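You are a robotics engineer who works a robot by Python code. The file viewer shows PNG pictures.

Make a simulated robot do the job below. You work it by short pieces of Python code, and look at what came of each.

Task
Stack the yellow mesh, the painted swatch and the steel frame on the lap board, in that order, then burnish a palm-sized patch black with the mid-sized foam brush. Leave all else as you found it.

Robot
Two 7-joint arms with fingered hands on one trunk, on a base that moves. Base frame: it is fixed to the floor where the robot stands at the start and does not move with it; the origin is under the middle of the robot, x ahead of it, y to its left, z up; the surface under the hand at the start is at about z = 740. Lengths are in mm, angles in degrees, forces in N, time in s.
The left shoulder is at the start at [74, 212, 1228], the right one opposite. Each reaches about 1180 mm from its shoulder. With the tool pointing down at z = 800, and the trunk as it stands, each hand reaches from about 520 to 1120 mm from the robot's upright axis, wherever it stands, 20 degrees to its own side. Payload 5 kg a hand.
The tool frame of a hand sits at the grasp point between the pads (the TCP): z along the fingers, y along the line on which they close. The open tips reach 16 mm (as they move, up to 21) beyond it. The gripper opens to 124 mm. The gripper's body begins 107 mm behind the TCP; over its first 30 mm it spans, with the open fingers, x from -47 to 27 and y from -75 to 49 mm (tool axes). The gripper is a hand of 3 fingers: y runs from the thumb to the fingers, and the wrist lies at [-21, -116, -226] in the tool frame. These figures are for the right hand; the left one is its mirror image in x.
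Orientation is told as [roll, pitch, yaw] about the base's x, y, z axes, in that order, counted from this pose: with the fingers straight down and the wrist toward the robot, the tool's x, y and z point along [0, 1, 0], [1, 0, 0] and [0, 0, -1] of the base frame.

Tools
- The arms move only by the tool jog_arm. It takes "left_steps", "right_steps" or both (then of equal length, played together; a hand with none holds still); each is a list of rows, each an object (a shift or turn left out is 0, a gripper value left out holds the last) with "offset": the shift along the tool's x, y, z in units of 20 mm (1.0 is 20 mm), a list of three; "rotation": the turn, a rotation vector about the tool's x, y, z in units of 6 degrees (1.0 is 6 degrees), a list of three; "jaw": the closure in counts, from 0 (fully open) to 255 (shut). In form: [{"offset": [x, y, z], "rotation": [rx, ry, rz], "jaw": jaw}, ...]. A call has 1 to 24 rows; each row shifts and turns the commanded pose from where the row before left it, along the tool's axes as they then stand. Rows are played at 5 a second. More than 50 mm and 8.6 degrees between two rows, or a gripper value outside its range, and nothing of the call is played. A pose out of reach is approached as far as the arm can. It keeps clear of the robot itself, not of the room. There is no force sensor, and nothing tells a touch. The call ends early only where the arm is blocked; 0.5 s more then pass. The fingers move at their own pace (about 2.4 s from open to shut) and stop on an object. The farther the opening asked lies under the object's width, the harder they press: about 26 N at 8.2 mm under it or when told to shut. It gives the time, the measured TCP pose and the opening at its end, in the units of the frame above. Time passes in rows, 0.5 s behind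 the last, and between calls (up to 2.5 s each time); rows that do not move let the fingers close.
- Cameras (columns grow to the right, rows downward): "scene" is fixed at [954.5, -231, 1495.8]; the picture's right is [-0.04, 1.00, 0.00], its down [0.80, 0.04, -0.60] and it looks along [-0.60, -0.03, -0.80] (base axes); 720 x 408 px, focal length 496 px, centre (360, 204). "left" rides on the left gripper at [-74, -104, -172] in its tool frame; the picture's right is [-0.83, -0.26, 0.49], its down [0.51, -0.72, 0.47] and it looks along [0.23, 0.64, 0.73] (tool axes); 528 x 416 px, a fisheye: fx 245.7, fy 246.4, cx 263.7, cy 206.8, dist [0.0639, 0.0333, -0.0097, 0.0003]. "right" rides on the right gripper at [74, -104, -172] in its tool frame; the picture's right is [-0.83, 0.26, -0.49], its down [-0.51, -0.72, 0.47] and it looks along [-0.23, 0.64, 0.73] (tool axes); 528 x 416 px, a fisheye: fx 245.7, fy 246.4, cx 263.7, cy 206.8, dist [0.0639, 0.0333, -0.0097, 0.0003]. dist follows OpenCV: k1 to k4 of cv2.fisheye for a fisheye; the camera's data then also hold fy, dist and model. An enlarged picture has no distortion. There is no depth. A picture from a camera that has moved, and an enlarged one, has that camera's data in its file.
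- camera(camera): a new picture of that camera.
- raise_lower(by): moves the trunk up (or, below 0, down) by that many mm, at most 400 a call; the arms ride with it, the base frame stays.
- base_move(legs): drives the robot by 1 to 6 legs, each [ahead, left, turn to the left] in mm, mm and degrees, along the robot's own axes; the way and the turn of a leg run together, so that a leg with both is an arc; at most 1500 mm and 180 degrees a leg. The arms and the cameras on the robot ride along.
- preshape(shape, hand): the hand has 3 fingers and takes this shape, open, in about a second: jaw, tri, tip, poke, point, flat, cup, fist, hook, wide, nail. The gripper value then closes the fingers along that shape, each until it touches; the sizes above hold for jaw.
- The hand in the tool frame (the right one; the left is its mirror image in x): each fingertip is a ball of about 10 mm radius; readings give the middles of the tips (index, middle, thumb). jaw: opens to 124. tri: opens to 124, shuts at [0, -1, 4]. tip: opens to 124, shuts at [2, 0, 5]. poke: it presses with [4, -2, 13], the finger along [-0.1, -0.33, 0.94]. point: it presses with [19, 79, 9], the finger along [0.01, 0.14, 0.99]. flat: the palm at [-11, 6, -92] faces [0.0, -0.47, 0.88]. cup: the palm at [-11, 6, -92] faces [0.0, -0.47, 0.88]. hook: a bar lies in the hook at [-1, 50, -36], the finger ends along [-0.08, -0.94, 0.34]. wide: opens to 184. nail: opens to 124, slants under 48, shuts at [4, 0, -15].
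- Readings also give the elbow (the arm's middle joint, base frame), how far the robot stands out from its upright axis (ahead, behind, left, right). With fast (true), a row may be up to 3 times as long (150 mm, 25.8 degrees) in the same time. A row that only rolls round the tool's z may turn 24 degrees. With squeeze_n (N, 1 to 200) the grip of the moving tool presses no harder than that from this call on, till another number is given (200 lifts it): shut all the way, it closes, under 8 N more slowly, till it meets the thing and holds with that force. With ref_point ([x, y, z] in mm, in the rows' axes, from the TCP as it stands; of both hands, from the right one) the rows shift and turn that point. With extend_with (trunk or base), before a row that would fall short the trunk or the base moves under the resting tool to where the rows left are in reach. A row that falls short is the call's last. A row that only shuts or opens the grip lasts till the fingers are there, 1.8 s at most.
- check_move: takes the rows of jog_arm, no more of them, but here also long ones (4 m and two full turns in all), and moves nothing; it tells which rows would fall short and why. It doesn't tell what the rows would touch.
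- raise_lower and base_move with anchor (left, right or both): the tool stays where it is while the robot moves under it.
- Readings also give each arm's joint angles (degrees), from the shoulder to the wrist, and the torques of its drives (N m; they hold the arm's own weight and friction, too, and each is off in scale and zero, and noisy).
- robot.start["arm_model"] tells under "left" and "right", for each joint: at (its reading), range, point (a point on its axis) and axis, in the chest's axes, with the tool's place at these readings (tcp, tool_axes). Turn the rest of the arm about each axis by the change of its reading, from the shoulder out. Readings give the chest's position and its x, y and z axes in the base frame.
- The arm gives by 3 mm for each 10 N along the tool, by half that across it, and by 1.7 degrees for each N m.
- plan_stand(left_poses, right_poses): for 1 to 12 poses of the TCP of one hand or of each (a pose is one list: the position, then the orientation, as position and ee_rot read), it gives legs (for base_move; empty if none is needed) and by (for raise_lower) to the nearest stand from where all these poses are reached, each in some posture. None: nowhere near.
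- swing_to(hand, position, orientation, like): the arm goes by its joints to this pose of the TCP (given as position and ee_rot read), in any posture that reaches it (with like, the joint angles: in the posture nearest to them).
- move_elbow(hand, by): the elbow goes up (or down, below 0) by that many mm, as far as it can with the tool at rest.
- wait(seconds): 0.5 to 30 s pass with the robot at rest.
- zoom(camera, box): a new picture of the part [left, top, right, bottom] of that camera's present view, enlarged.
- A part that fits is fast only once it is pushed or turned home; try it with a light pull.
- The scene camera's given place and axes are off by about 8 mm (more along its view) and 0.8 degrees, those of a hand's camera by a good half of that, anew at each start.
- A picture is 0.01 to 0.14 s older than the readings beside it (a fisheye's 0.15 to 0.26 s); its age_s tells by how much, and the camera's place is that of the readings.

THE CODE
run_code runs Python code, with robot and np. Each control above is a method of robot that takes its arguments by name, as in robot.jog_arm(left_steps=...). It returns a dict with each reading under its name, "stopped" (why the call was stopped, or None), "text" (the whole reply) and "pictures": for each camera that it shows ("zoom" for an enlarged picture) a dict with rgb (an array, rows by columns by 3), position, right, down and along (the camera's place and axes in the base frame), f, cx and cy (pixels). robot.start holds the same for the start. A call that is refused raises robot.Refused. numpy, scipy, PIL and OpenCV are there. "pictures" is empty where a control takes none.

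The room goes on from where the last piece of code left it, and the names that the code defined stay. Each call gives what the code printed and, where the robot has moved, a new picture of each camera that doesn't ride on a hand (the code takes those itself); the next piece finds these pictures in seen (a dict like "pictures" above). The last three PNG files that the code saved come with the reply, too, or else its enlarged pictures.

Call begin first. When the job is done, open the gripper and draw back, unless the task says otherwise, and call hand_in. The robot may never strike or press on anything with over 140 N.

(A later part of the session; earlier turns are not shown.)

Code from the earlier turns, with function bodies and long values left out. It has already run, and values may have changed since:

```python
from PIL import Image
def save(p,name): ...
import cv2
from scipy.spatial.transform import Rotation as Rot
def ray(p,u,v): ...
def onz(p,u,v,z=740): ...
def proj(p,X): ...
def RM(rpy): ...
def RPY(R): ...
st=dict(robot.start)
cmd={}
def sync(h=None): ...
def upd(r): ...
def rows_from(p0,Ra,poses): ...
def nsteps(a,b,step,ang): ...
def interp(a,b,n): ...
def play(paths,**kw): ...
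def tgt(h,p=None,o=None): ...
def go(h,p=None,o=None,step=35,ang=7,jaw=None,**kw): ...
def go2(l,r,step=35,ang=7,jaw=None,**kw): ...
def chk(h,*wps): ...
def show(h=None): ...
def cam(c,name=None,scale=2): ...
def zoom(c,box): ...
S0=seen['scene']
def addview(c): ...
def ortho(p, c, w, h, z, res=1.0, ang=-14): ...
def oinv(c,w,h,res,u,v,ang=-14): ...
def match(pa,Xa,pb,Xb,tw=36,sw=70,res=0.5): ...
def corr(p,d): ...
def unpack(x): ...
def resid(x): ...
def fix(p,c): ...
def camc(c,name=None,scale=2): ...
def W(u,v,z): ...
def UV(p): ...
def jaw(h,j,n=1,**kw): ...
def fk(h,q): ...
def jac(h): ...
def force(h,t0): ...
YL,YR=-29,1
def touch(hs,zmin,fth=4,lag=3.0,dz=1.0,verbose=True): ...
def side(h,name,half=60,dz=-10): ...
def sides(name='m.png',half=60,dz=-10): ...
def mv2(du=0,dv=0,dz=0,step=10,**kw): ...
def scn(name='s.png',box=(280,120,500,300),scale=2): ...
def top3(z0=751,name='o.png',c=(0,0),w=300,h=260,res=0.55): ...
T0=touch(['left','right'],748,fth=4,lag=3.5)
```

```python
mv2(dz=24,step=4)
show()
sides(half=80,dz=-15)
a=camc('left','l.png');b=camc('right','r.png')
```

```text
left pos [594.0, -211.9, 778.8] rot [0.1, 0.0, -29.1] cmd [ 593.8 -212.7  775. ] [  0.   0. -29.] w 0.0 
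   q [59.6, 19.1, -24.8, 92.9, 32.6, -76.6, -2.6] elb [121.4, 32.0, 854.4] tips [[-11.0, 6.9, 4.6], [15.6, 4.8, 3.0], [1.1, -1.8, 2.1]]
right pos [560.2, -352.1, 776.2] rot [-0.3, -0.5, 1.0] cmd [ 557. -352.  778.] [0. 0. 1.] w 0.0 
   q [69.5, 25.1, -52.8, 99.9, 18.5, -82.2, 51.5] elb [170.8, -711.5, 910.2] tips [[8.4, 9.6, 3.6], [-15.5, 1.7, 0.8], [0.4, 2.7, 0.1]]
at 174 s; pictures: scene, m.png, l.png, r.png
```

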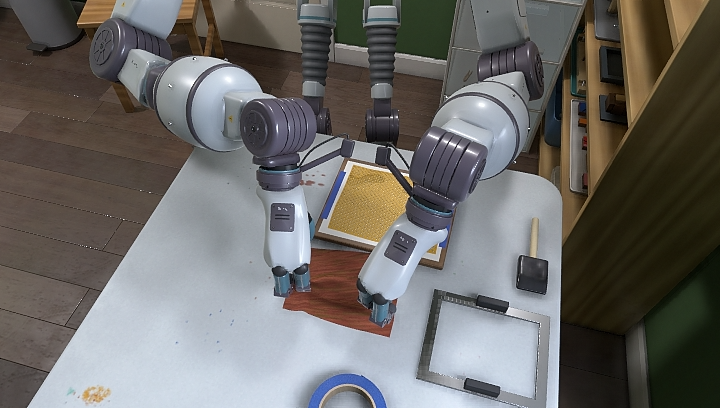

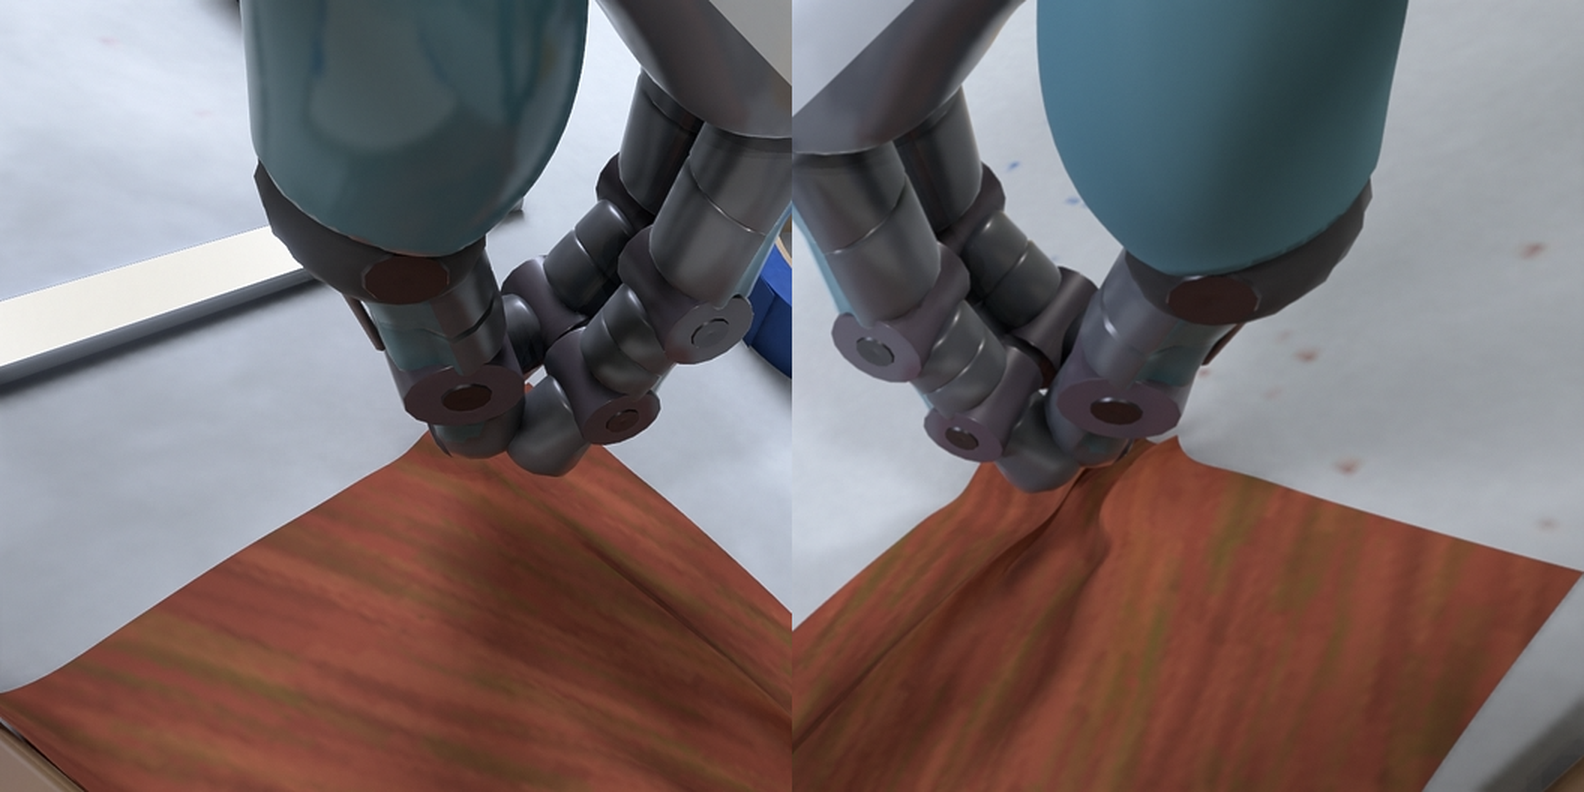

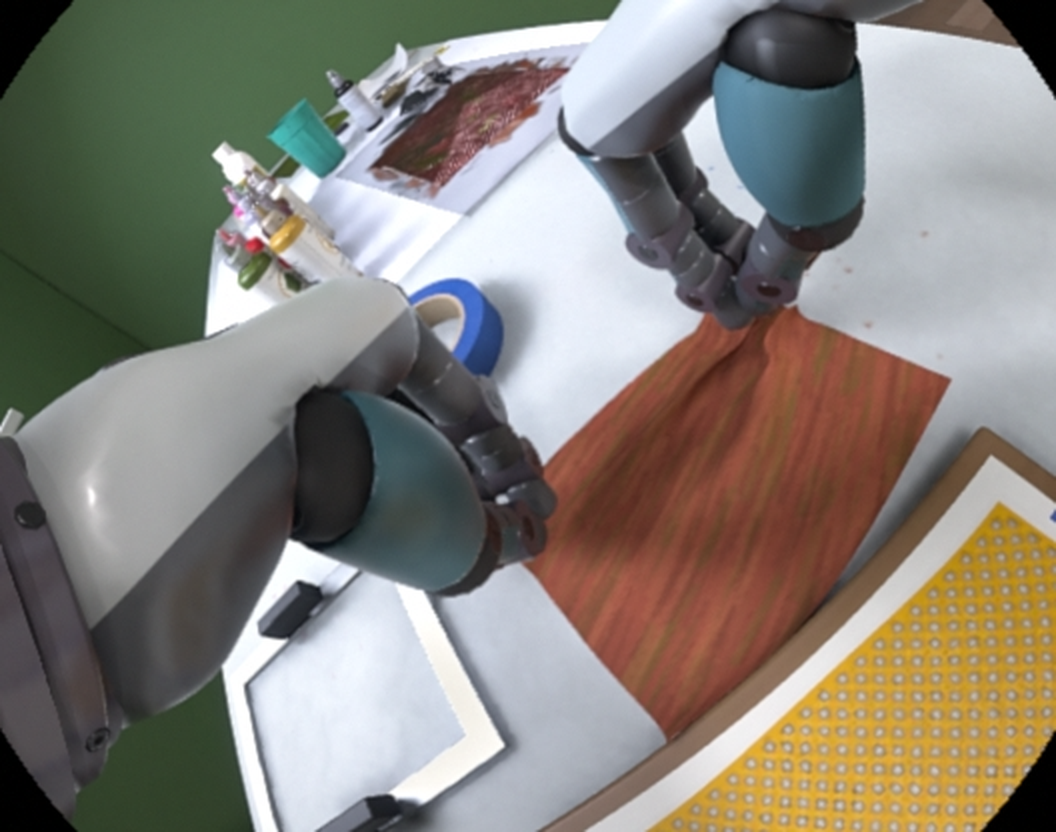

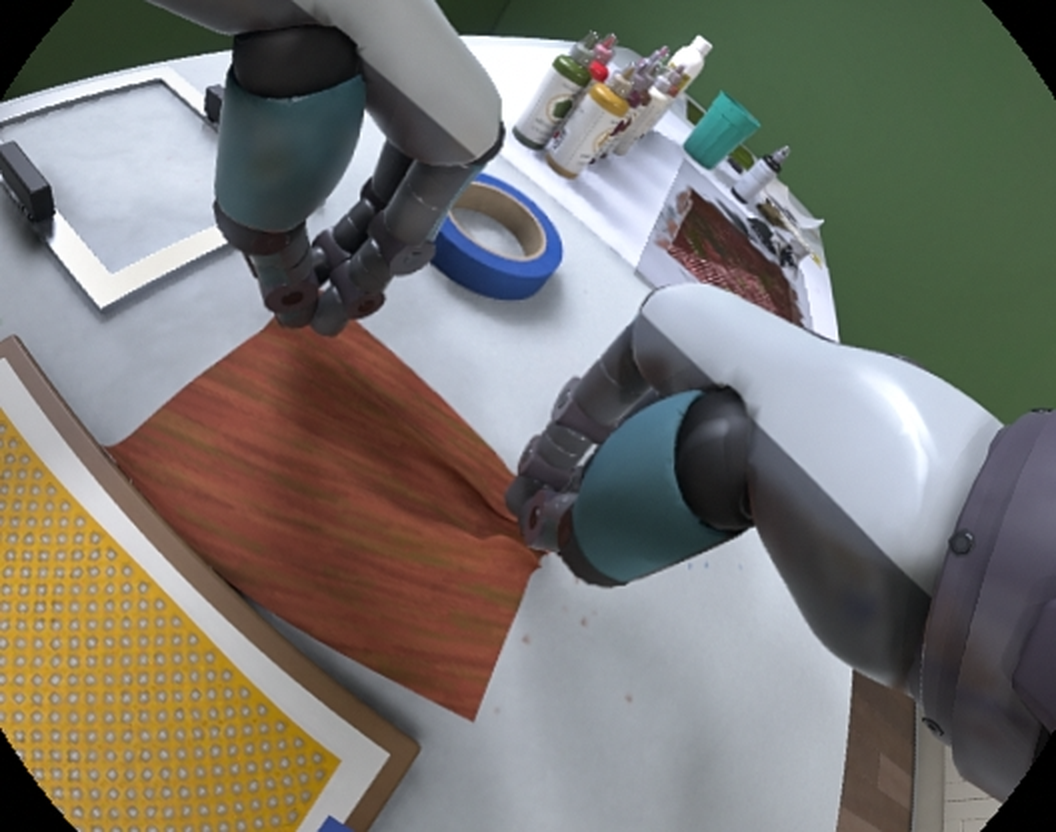

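```python
mv2(dz=12,step=4)
z=scn('s1.png',box=(250,220,430,360),scale=1.8)
a=camc('left','l.png');b=camc('right','r.png')
```

```text
at 175 s; pictures: scene, s1.png, l.png, r.png
```

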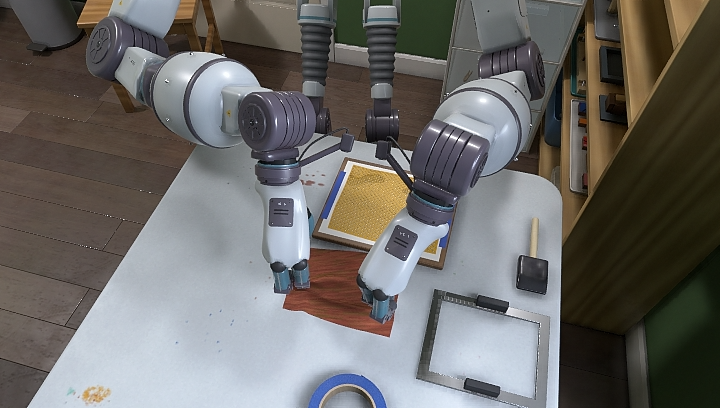

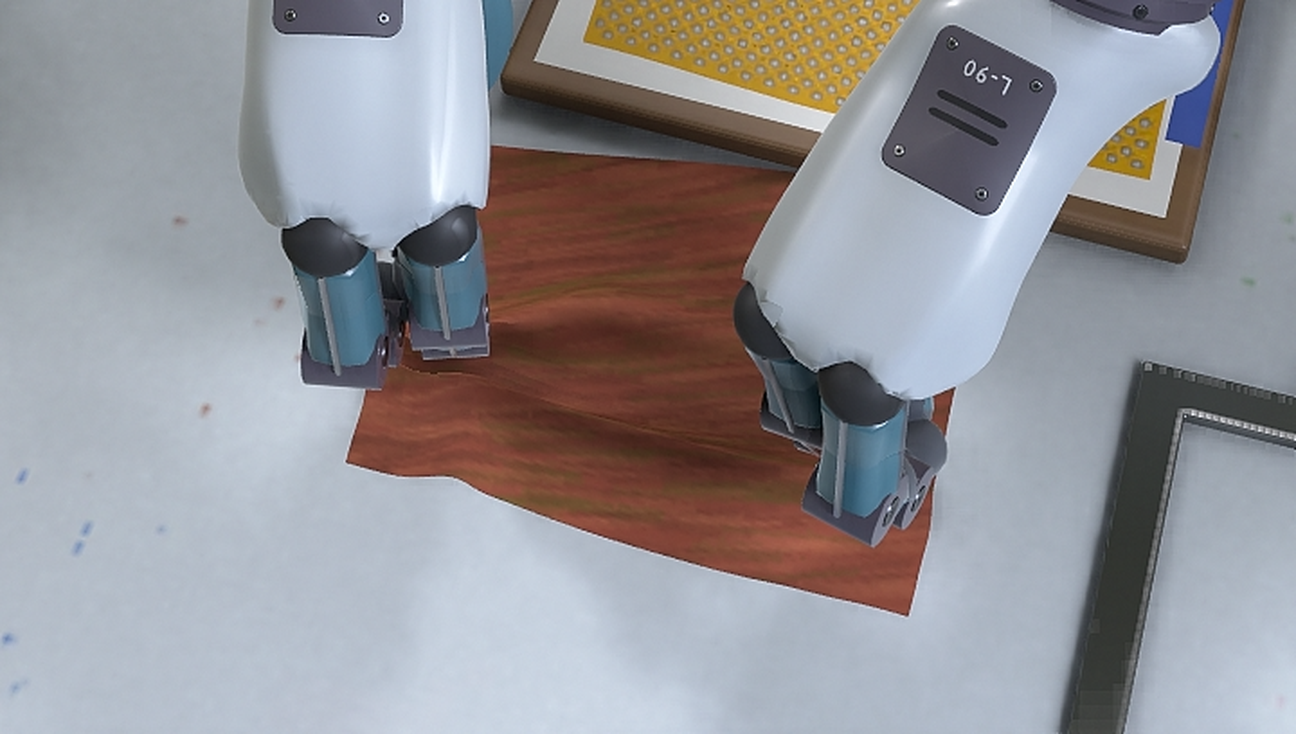

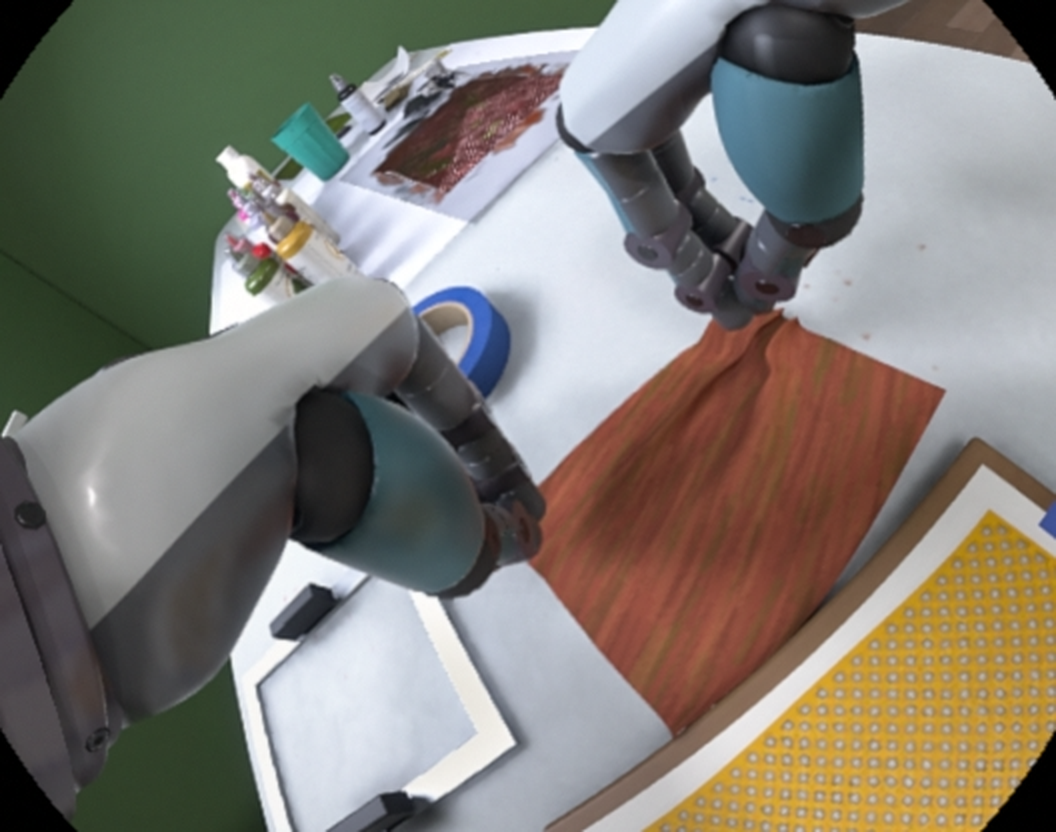

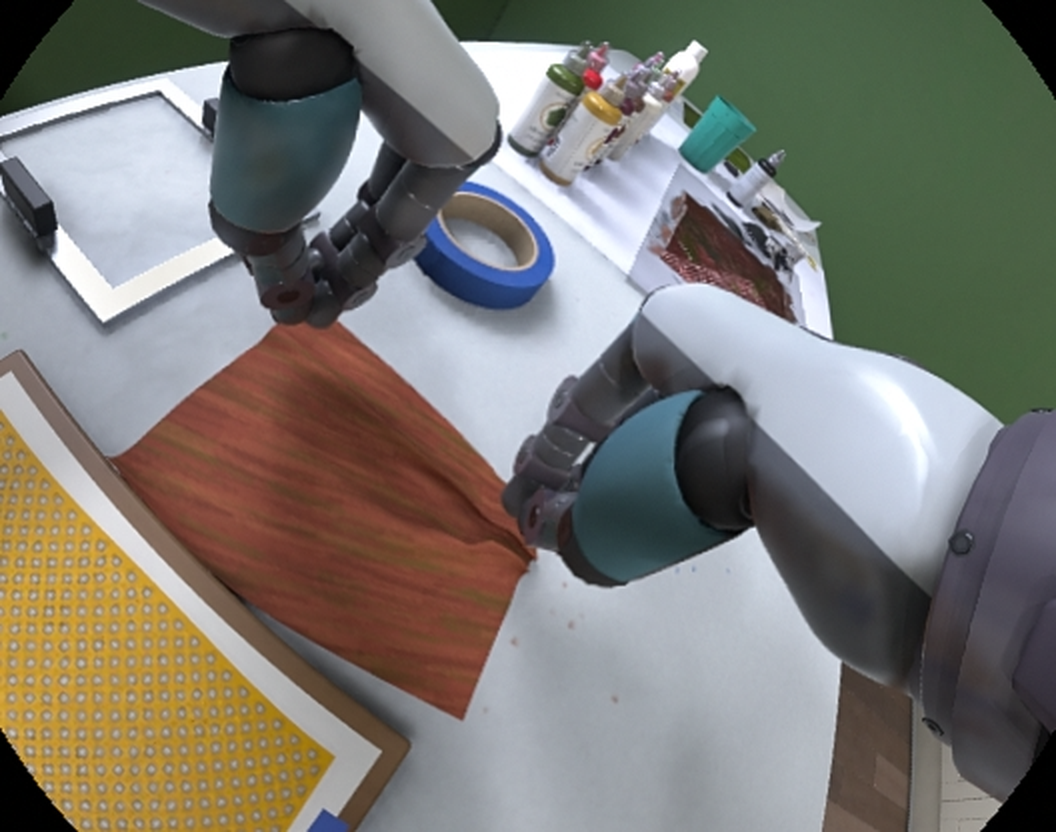

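```python
go2((W(-80,170,850),),(W(150,170,850),),step=20,jaw=150)
jaw(['left','right'],150)
z=scn('s1.png',box=(250,220,430,360),scale=1.8)
a=camc('left');b=camc('right')
Image.fromarray(np.hstack([ortho(x,W(30,170,0),260,220,741,0.33) for x in (a,b)])).save('o.png')
show()
```

```text
left pos [576.0, -169.7, 852.3] rot [0.1, 0.0, -29.1] cmd [ 575.8 -169.1  850. ] [  0.   0. -29.] w 49.1 
   q [61.3, 23.3, -21.2, 99.9, 37.4, -84.3, -1.7] elb [127.8, 68.8, 872.0] tips [[-9.1, 35.3, 6.0], [16.4, 35.5, 4.5], [0.1, -36.2, 3.6]]
right pos [522.8, -392.5, 849.2] rot [-0.4, -0.4, 0.9] cmd [ 520.2 -392.3  850. ] [0. 0. 1.] w 47.7 
   q [70.7, 31.0, -49.7, 110.9, 23.8, -89.6, 51.8] elb [163.7, -753.7, 932.7] tips [[8.7, 35.2, 5.8], [-15.7, 35.4, 5.2], [-0.2, -35.7, 3.7]]
at 176 s; pictures: scene, s1.png, o.png
```

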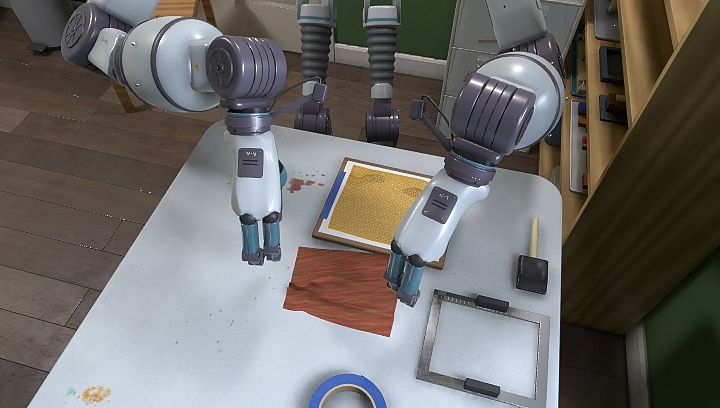

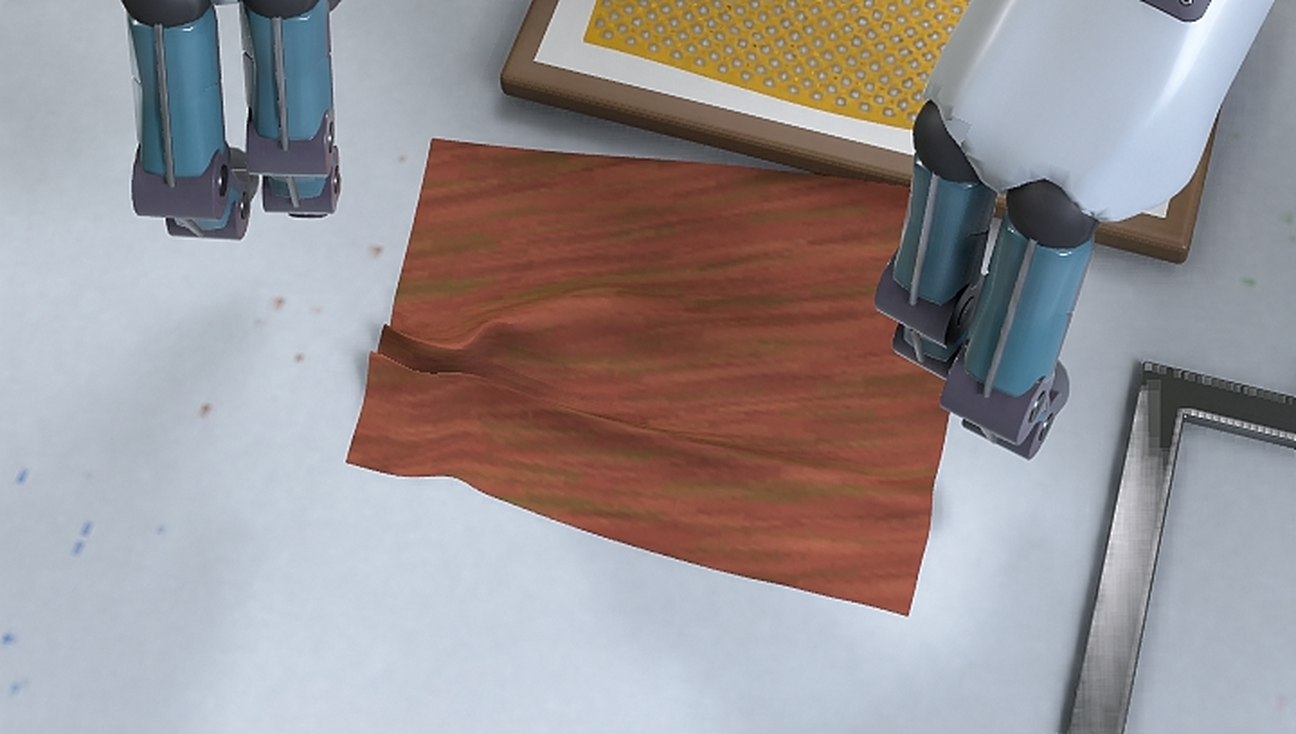

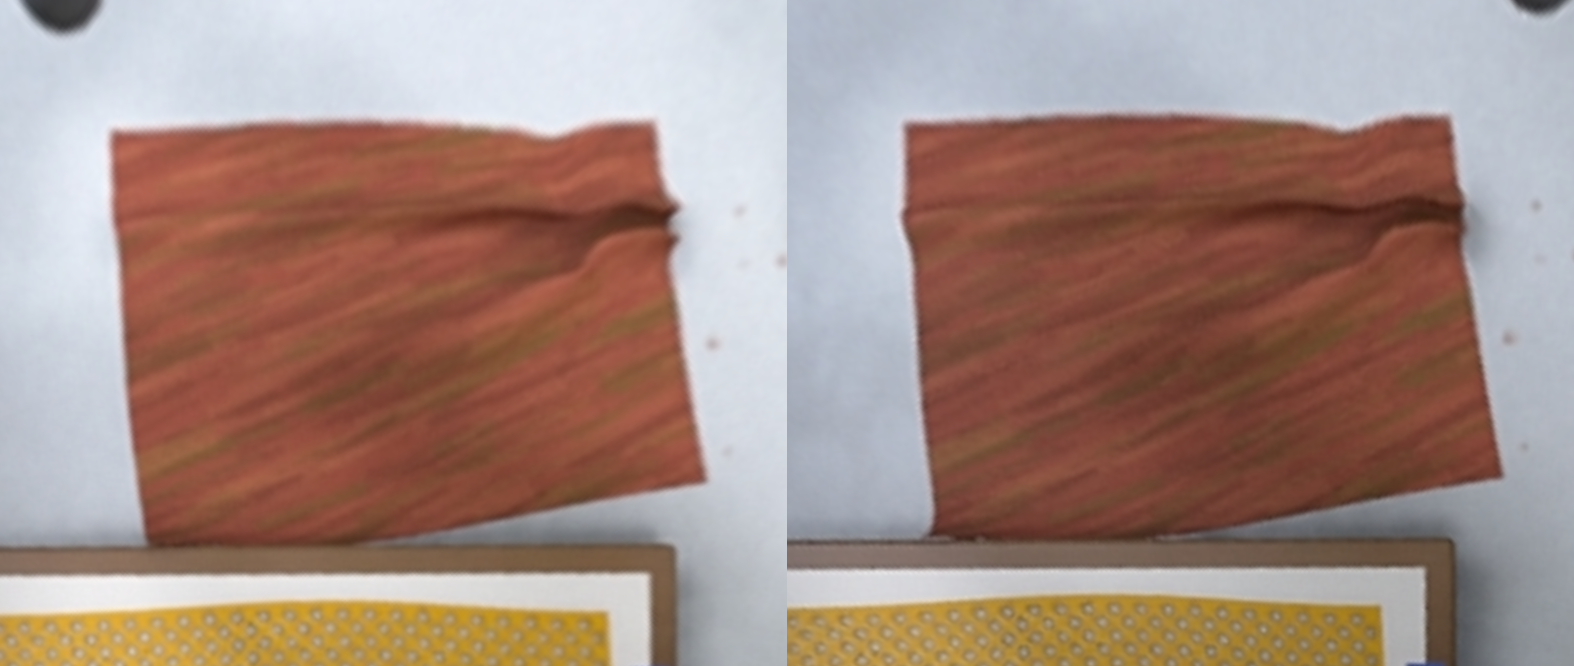

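```python
OL=[0,-2.5,YL];OR=[0,-2.5,YR]
play({'left':[(cmd['left'][0],cmd['left'][1],130)],'right':[(cmd['right'][0],cmd['right'][1],155)]})
go2((W(-37,185,790),OL),(W(99,190,793),OR),step=15)
go2((W(-37,185,759),OL),(W(99,190,763),OR),step=6)
T0=touch(['left','right'],746,fth=7.5,lag=5.0)
print(UV(st['left_position']),UV(st['right_position']));show()
sides('m0.png',half=75)
play({'left':[(cmd['left'][0],cmd['left'][1],j) for j in (140,150,160,170,180,190,200,200)],'right':[(cmd['right'][0],cmd['right'][1],j) for j in (162,169,176,183,190,197,205,205)]})
show();print({h:force(h,T0[h]) for h in T0})
sides(half=75)
```

```text
left cmd 758.0 z 760.7 lag -0.1 f [-0.7  0.1  1.5] w 58.3 | right cmd 762.0 z 760.7 lag -0.2 f [-0.5 -0.9  0.9] w 47.3 |
 left cmd 757.0 z 758.6 lag -1.2 f [-1.3  0.2  0.7] w 58.3 | right cmd 761.0 z 759.1 lag -0.8 f [ 0.2 -0.4  0.8] w 47.3 |
 left cmd 756.0 z 758.8 lag 0.0 f [ 0.  -0.4  0.7] w 58.3 | right cmd 760.0 z 758.3 lag -0.6 f [ 0.3 -0.1  0.9] w 47.3 |
 left cmd 755.0 z 758.4 lag 0.6 f [-0.6 -0.2  1.1] w 58.3 | right cmd 759.0 z 758.2 lag 0.3 f [-0.1 -0.4  2.9] w 47.3 |
 left cmd 754.0 z 758.2 lag 1.4 f [-1.7  0.8  4.7] w 58.3 | right cmd 758.0 z 758.5 lag 1.6 f [-0.4 -0.8  3.5] w 48.2 |
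 left cmd 753.0 z 758.2 lag 2.4 f [-0.5  0.5  4.3] w 58.3 | right cmd 757.0 z 758.1 lag 2.2 f [-0.3 -0.2  3.9] w 49.4 |
 left cmd 752.0 z 758.0 lag 3.2 f [-1.   0.7  5.4] w 59.7 | right cmd 756.0 z 758.6 lag 3.7 f [-1.4 -0.6  7.4] w 47.4 |
 left cmd 751.0 z 757.7 lag 3.9 f [0.5 0.3 6.4] w 60.2 | right cmd 755.0 z 759.0 lag 5.1 f [-0.5 -0.2  7.8] w 46.9 |
 left cmd 750.0 z 758.1 lag 5.3 f [-0.2  0.6  9.3] w 60.3 | right cmd 755.0 z 758.8 lag 4.9 f [-1.1 -1.   8.1] w 48.0 |
[-36.5 186.9 758.1] [ 98.5 192.8 758.8]
left pos [581.7, -215.4, 758.1] rot [0.0, -2.0, -29.2] cmd [ 580.  -214.5  750. ] [  0.   -2.5 -29. ] w 60.3 
   q [56.3, 19.6, -24.6, 94.7, 31.9, -73.1, -2.6] elb [100.4, 34.3, 843.5] tips [[-8.7, 39.9, 5.1], [16.4, 39.4, 5.7], [-0.3, -41.6, 4.0]]
right pos [554.7, -347.8, 758.8] rot [-0.3, -2.5, 0.9] cmd [ 551.9 -347.6  755. ] [ 0.  -2.5  1. ] w 48.0 
   q [67.9, 25.3, -54.1, 100.1, 15.3, -79.6, 53.3] elb [159.7, -711.4, 902.8] tips [[9.5, 33.9, 4.7], [-15.9, 34.6, 5.6], [0.1, -34.3, 2.6]]
left pos [582.1, -215.9, 757.1] rot [0.0, -2.6, -29.2] cmd [ 580.  -214.5  750. ] [  0.   -2.5 -29. ] w 27.3 
   q [56.0, 19.6, -24.4, 94.9, 31.8, -72.4, -2.6] elb [98.9, 36.4, 838.8] tips [[-9.0, 22.8, 5.6], [16.0, 22.1, 5.1], [-1.8, -21.6, 3.0]]
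right pos [555.8, -348.5, 756.5] rot [-0.3, -2.9, 0.9] cmd [ 551.9 -347.6  755. ] [ 0.  -2.5  1. ] w 23.6 
   q [67.8, 25.4, -54.2, 100.1, 14.8, -79.3, 53.5] elb [161.7, -715.1, 897.1] tips [[8.1, 21.8, 5.4], [-15.0, 21.5, 5.2], [-0.4, -19.9, 3.0]]
{'left': array([ 1.3, -1.1,  7.4]), 'right': array([2.2, 0.3, 4.9])}
at 188 s; pictures: scene, m0.png, m.png
```

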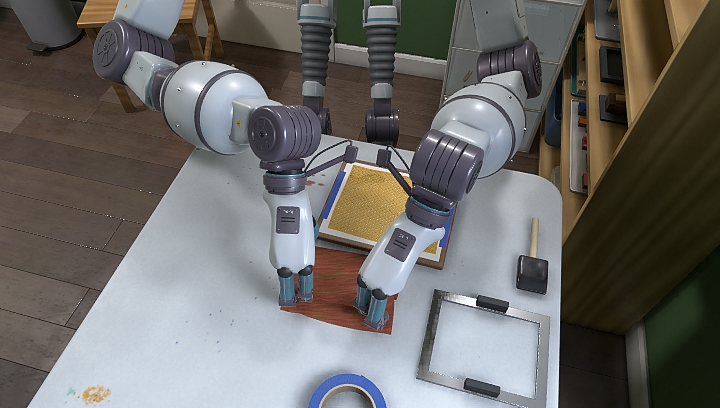

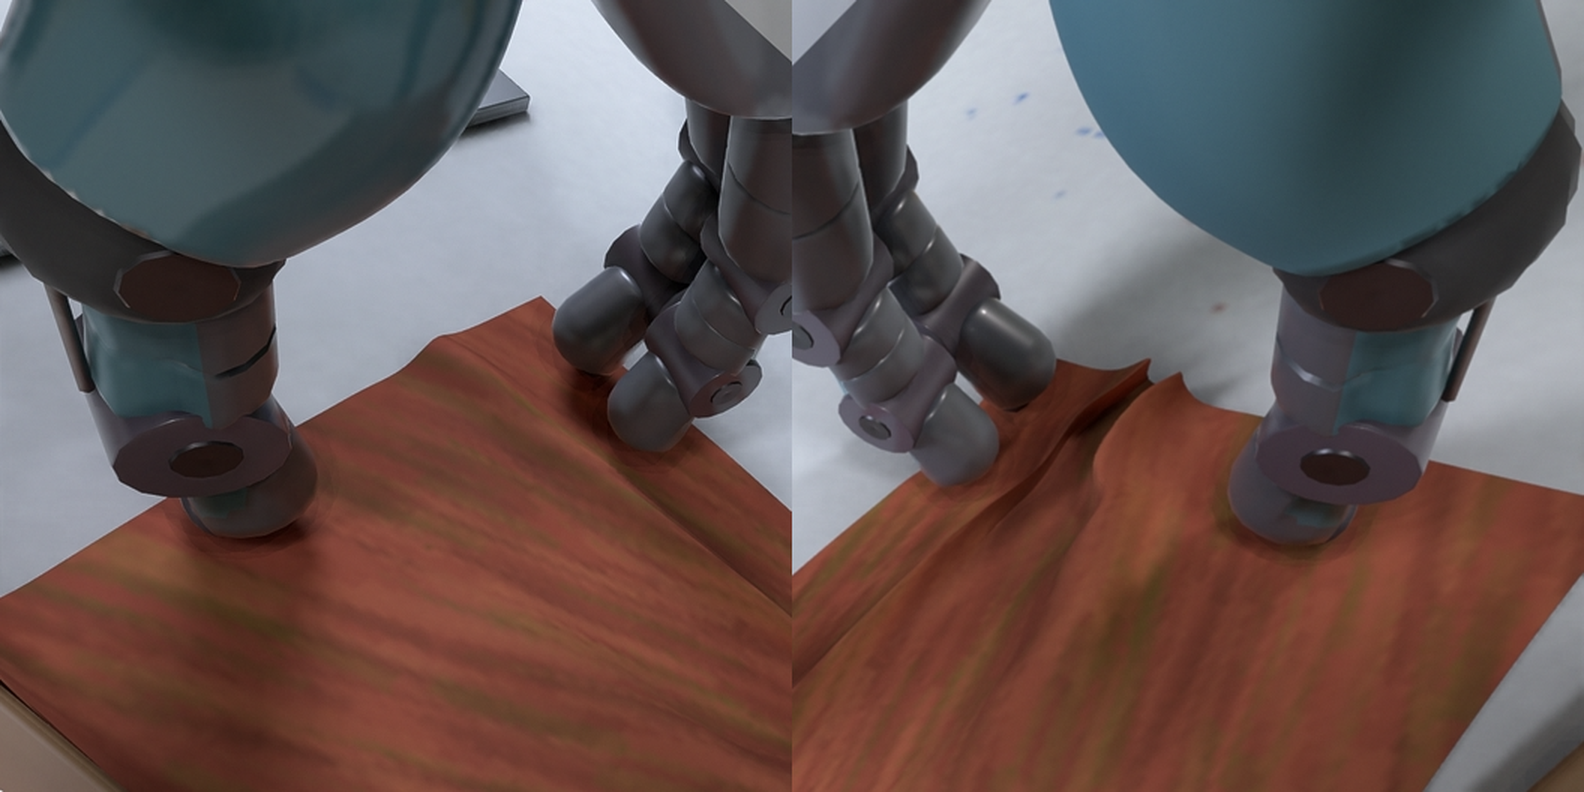

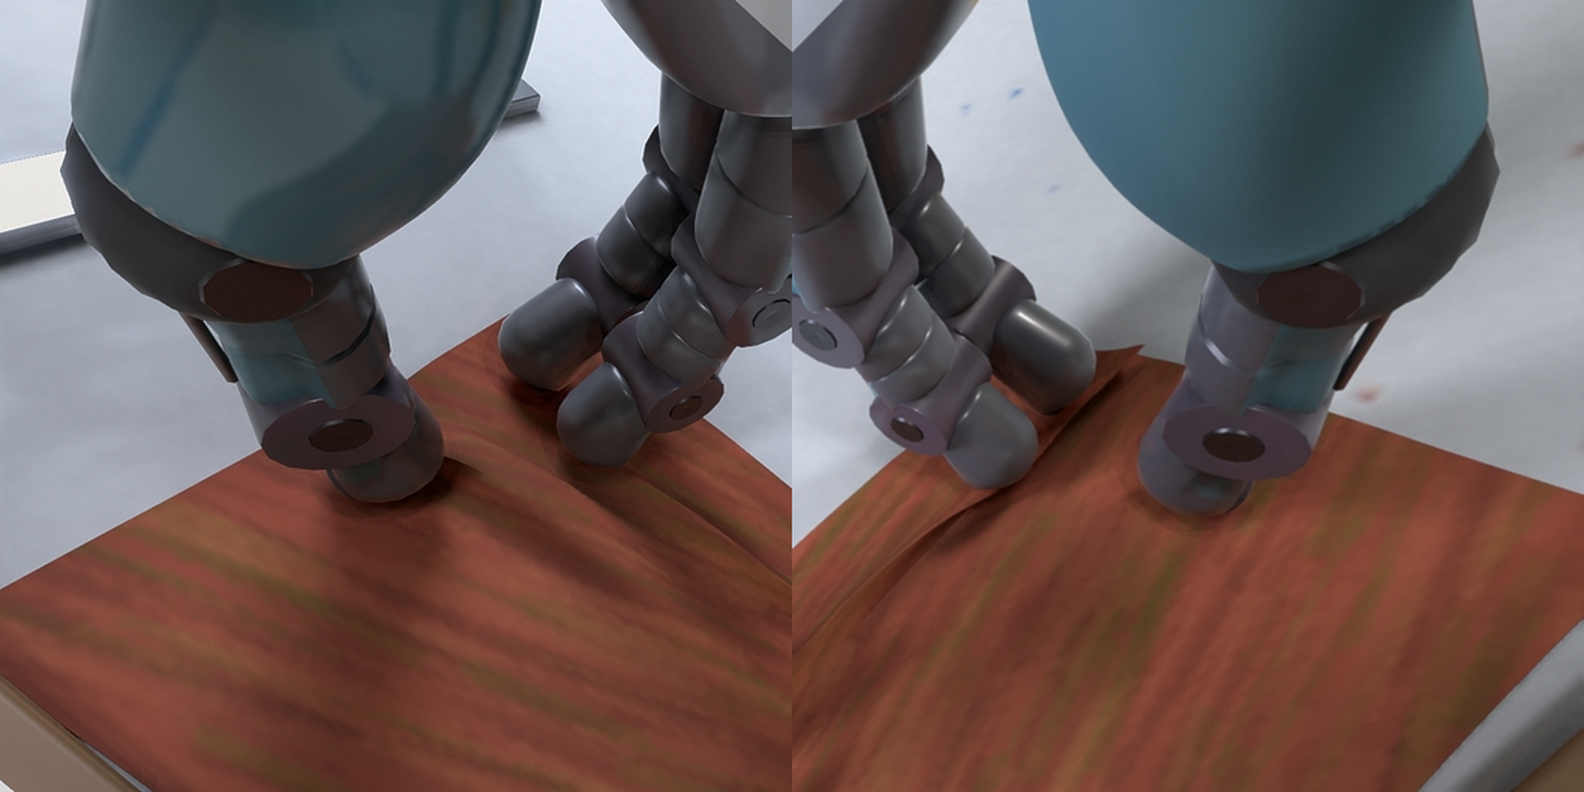

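```python
z=scn('s1.png',box=(250,220,430,360),scale=1.8)
a=camc('left');b=camc('right')
Image.fromarray(np.hstack([ortho(x,W(30,170,0),260,220,741,0.33) for x in (a,b)])).save('o.png')
```

```text
at 188 s; pictures: s1.png, o.png
```

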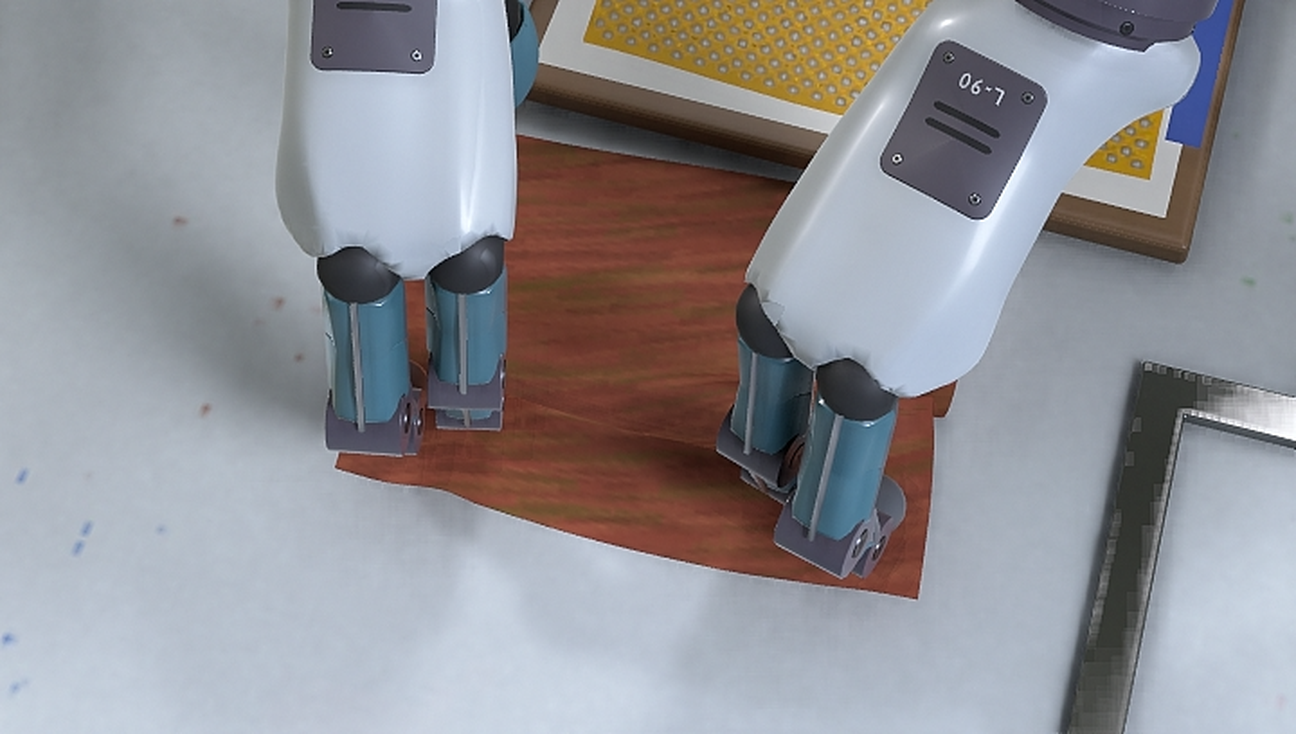

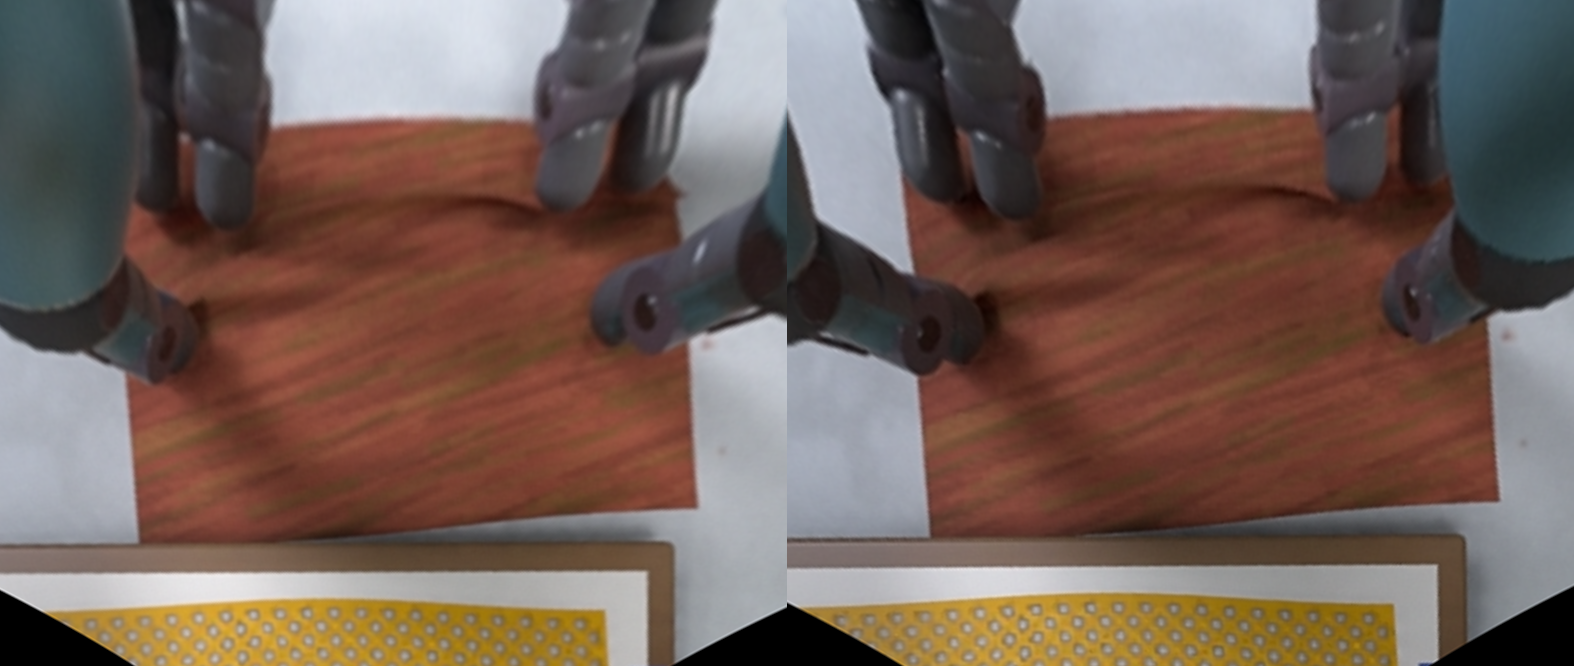

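```python
mv2(dz=30,step=6)
go2((W(-110,150,850),[0,0,-14]),(W(200,170,880),[0,0,1]),step=20)
def orth(p,name=None,c=(30,170),w=260,h=220,z=741,res=0.33):
    o=ortho(p,W(*c,0),w,h,z,res)
    if name: Image.fromarray(o).save(name)
    return o
z=scn('s1.png',box=(250,220,430,360),scale=1.8)
# side view of the right hand for the scene camera
Sc=fix(S0,'scene');pos=W(150,170,930)
d=Sc['position']-pos;d/=np.linalg.norm(d)
for tilt in (40,):
    o=[tilt,0,0]
    Rt=Rot.from_euler('z',-70,degrees=True).as_matrix()@RM([tilt,0,0])
    print(Rt[:,0],d,RPY(Rt),chk('right',(pos,Rt)))
    Rt2=Rot.from_euler('z',110,degrees=True).as_matrix()@RM([-tilt,0,0])
    print(Rt2[:,0],d,RPY(Rt2),chk('right',(pos,Rt2)))
```

```text
[0.7 0.3 0.6] [0.6 0.2 0.8] [ 40.   0. -70.] every row is in reach
right fingertips at the last pose, as now bent (base frame): [[539.0, -409.0, 931.0], [522.0, -414.0, 916.0], [517.0, -369.0, 926.0]]
[-0.7 -0.3 -0.6] [0.6 0.2 0.8] [-40.   0. 110.] every row is in reach
right fingertips at the last pose, as now bent (base frame): [[512.0, -372.0, 920.0], [529.0, -367.0, 935.0], [533.0, -412.0, 926.0]]
at 192 s; pictures: scene, s1.png
```

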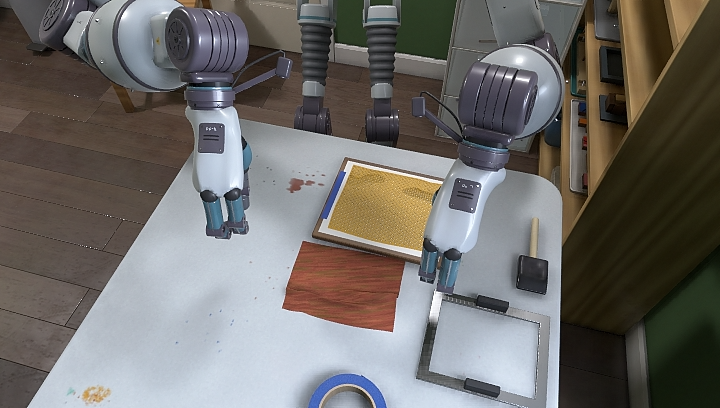

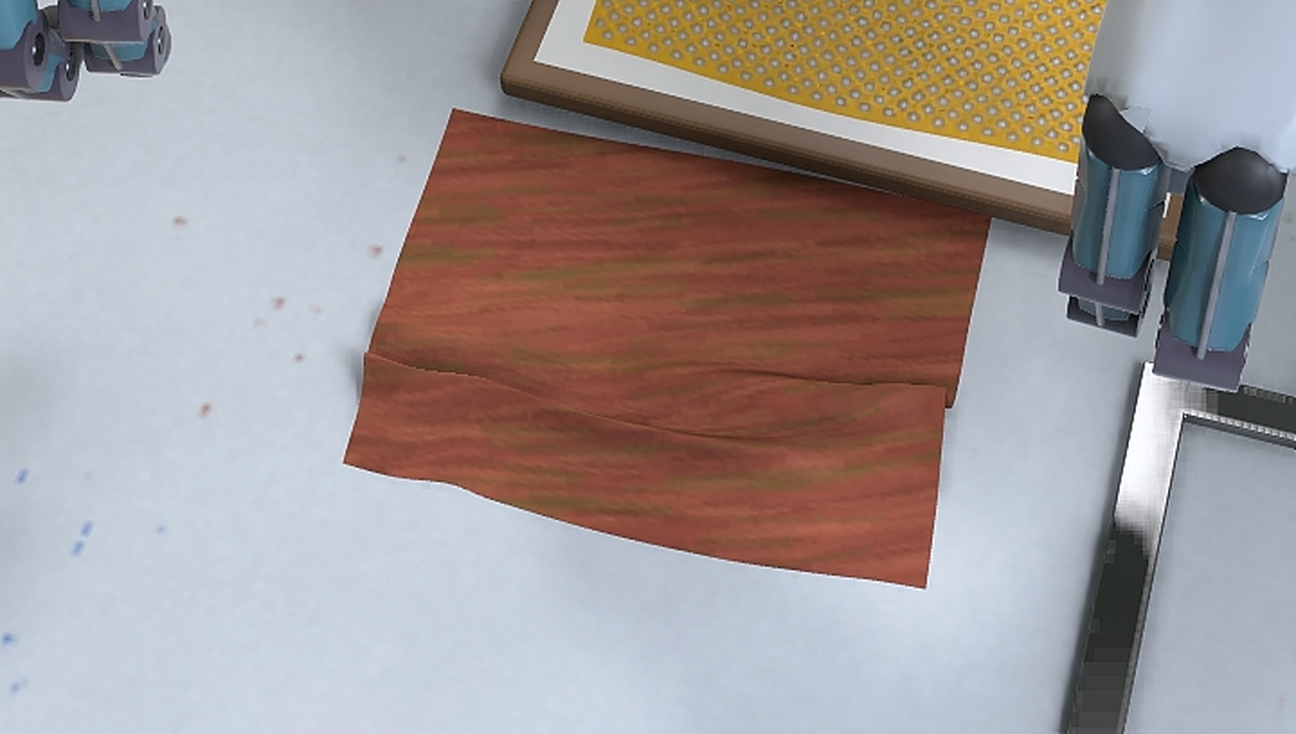

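```python
pos=W(230,230,930)
d=Sc['position']-pos;d/=np.linalg.norm(d);print(d)
xa=d;za=np.array([0,0,-1.]);za=za-xa*(za@xa);za/=np.linalg.norm(za);Rt=np.stack([xa,np.cross(za,xa),za],1)
print(RPY(Rt),chk('right',(pos,Rt)))
go('right',pos,Rt);show('right')
def prof():
    c=proj(Sc,np.array(st['right_position'])-20*cmd['right'][1][:,2])[0]
    z=fix(zoom('scene',[c[0]-60,c[1]-34,c[0]+60,c[1]+34]),'scene')
    p0=np.array(st['right_position']);Rr=RM(st['right_ee_rot'])
    u,v=np.meshgrid(np.arange(-75,75,0.2),np.arange(-55,35,0.2))
    X=p0+u[...,None]*Rr[:,1]+v[...,None]*Rr[:,2]+8*Rr[:,0]
    uv=proj(z,X.reshape(-1,3)).astype(np.float32).reshape(*u.shape,2)
    im=cv2.remap(z['rgb'],uv[...,0],uv[...,1],cv2.INTER_CUBIC)
    for t in st['right_fingertips']:
        cv2.circle(im,(int((t[1]+75)*5),int((t[2]+55)*5)),3,(255,0,0),-1)
    cv2.line(im,(0,(55+15)*5),(20,(55+15)*5),(255,255,0),1)
    return im
ims=[]
for sh,j in [('jaw',130),('jaw',200),('tip',200),('nail',170),('nail',230),('wide',150)]:
    if st['right_shape']!=sh: upd(robot.preshape(shape=sh,hand='right'))
    jaw('right',j);print(sh,j,st['right_width'],st['right_fingertips']);ims.append(prof())
Image.fromarray(np.vstack([np.hstack(ims[i:i+2]) for i in (0,2,4)])).save('m.png')
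```

```text
[0.5 0.3 0.8]
[ 50.   -0.  -57.3] every row is in reach
right fingertips at the last pose, as now bent (base frame): [[581.0, -497.0, 933.0], [568.0, -505.0, 915.0], [552.0, -463.0, 927.0]]
right pos [561.6, -483.5, 929.3] rot [50.2, -0.7, -57.4] cmd [ 559.  -484.4  930. ] [ 50.   -0.  -57.3] w 24.6 
   q [49.6, 26.7, -26.6, 121.3, -5.9, -82.9, 107.1] elb [48.8, -734.8, 835.9] tips [[8.1, 21.8, 5.4], [-15.0, 21.5, 5.2], [-0.1, -22.9, 4.5]]
jaw 130 58.4 [[8.1, 39.2, 5.4], [-16.0, 40.2, 5.0], [0.1, -39.7, 4.1]]
jaw 200 27.3 [[8.1, 23.5, 5.1], [-16.3, 23.4, 5.0], [0.0, -23.8, 4.0]]
tip 200 24.3 [[1.7, 22.0, 5.8], [-12.7, -4.6, -56.7], [0.0, -23.3, 2.9]]
nail 170 41.7 [[4.1, 30.2, -14.7], [-12.7, -4.6, -56.7], [2.5, -31.8, -16.1]]
nail 230 12.8 [[4.7, 16.3, -15.0], [-12.7, -4.6, -56.7], [3.2, -16.3, -17.3]]
wide 150 76.1 [[9.4, 47.1, 6.1], [-15.9, 48.0, 5.4], [-0.4, -47.9, 3.7]]
at 209 s; pictures: scene, m.png
```

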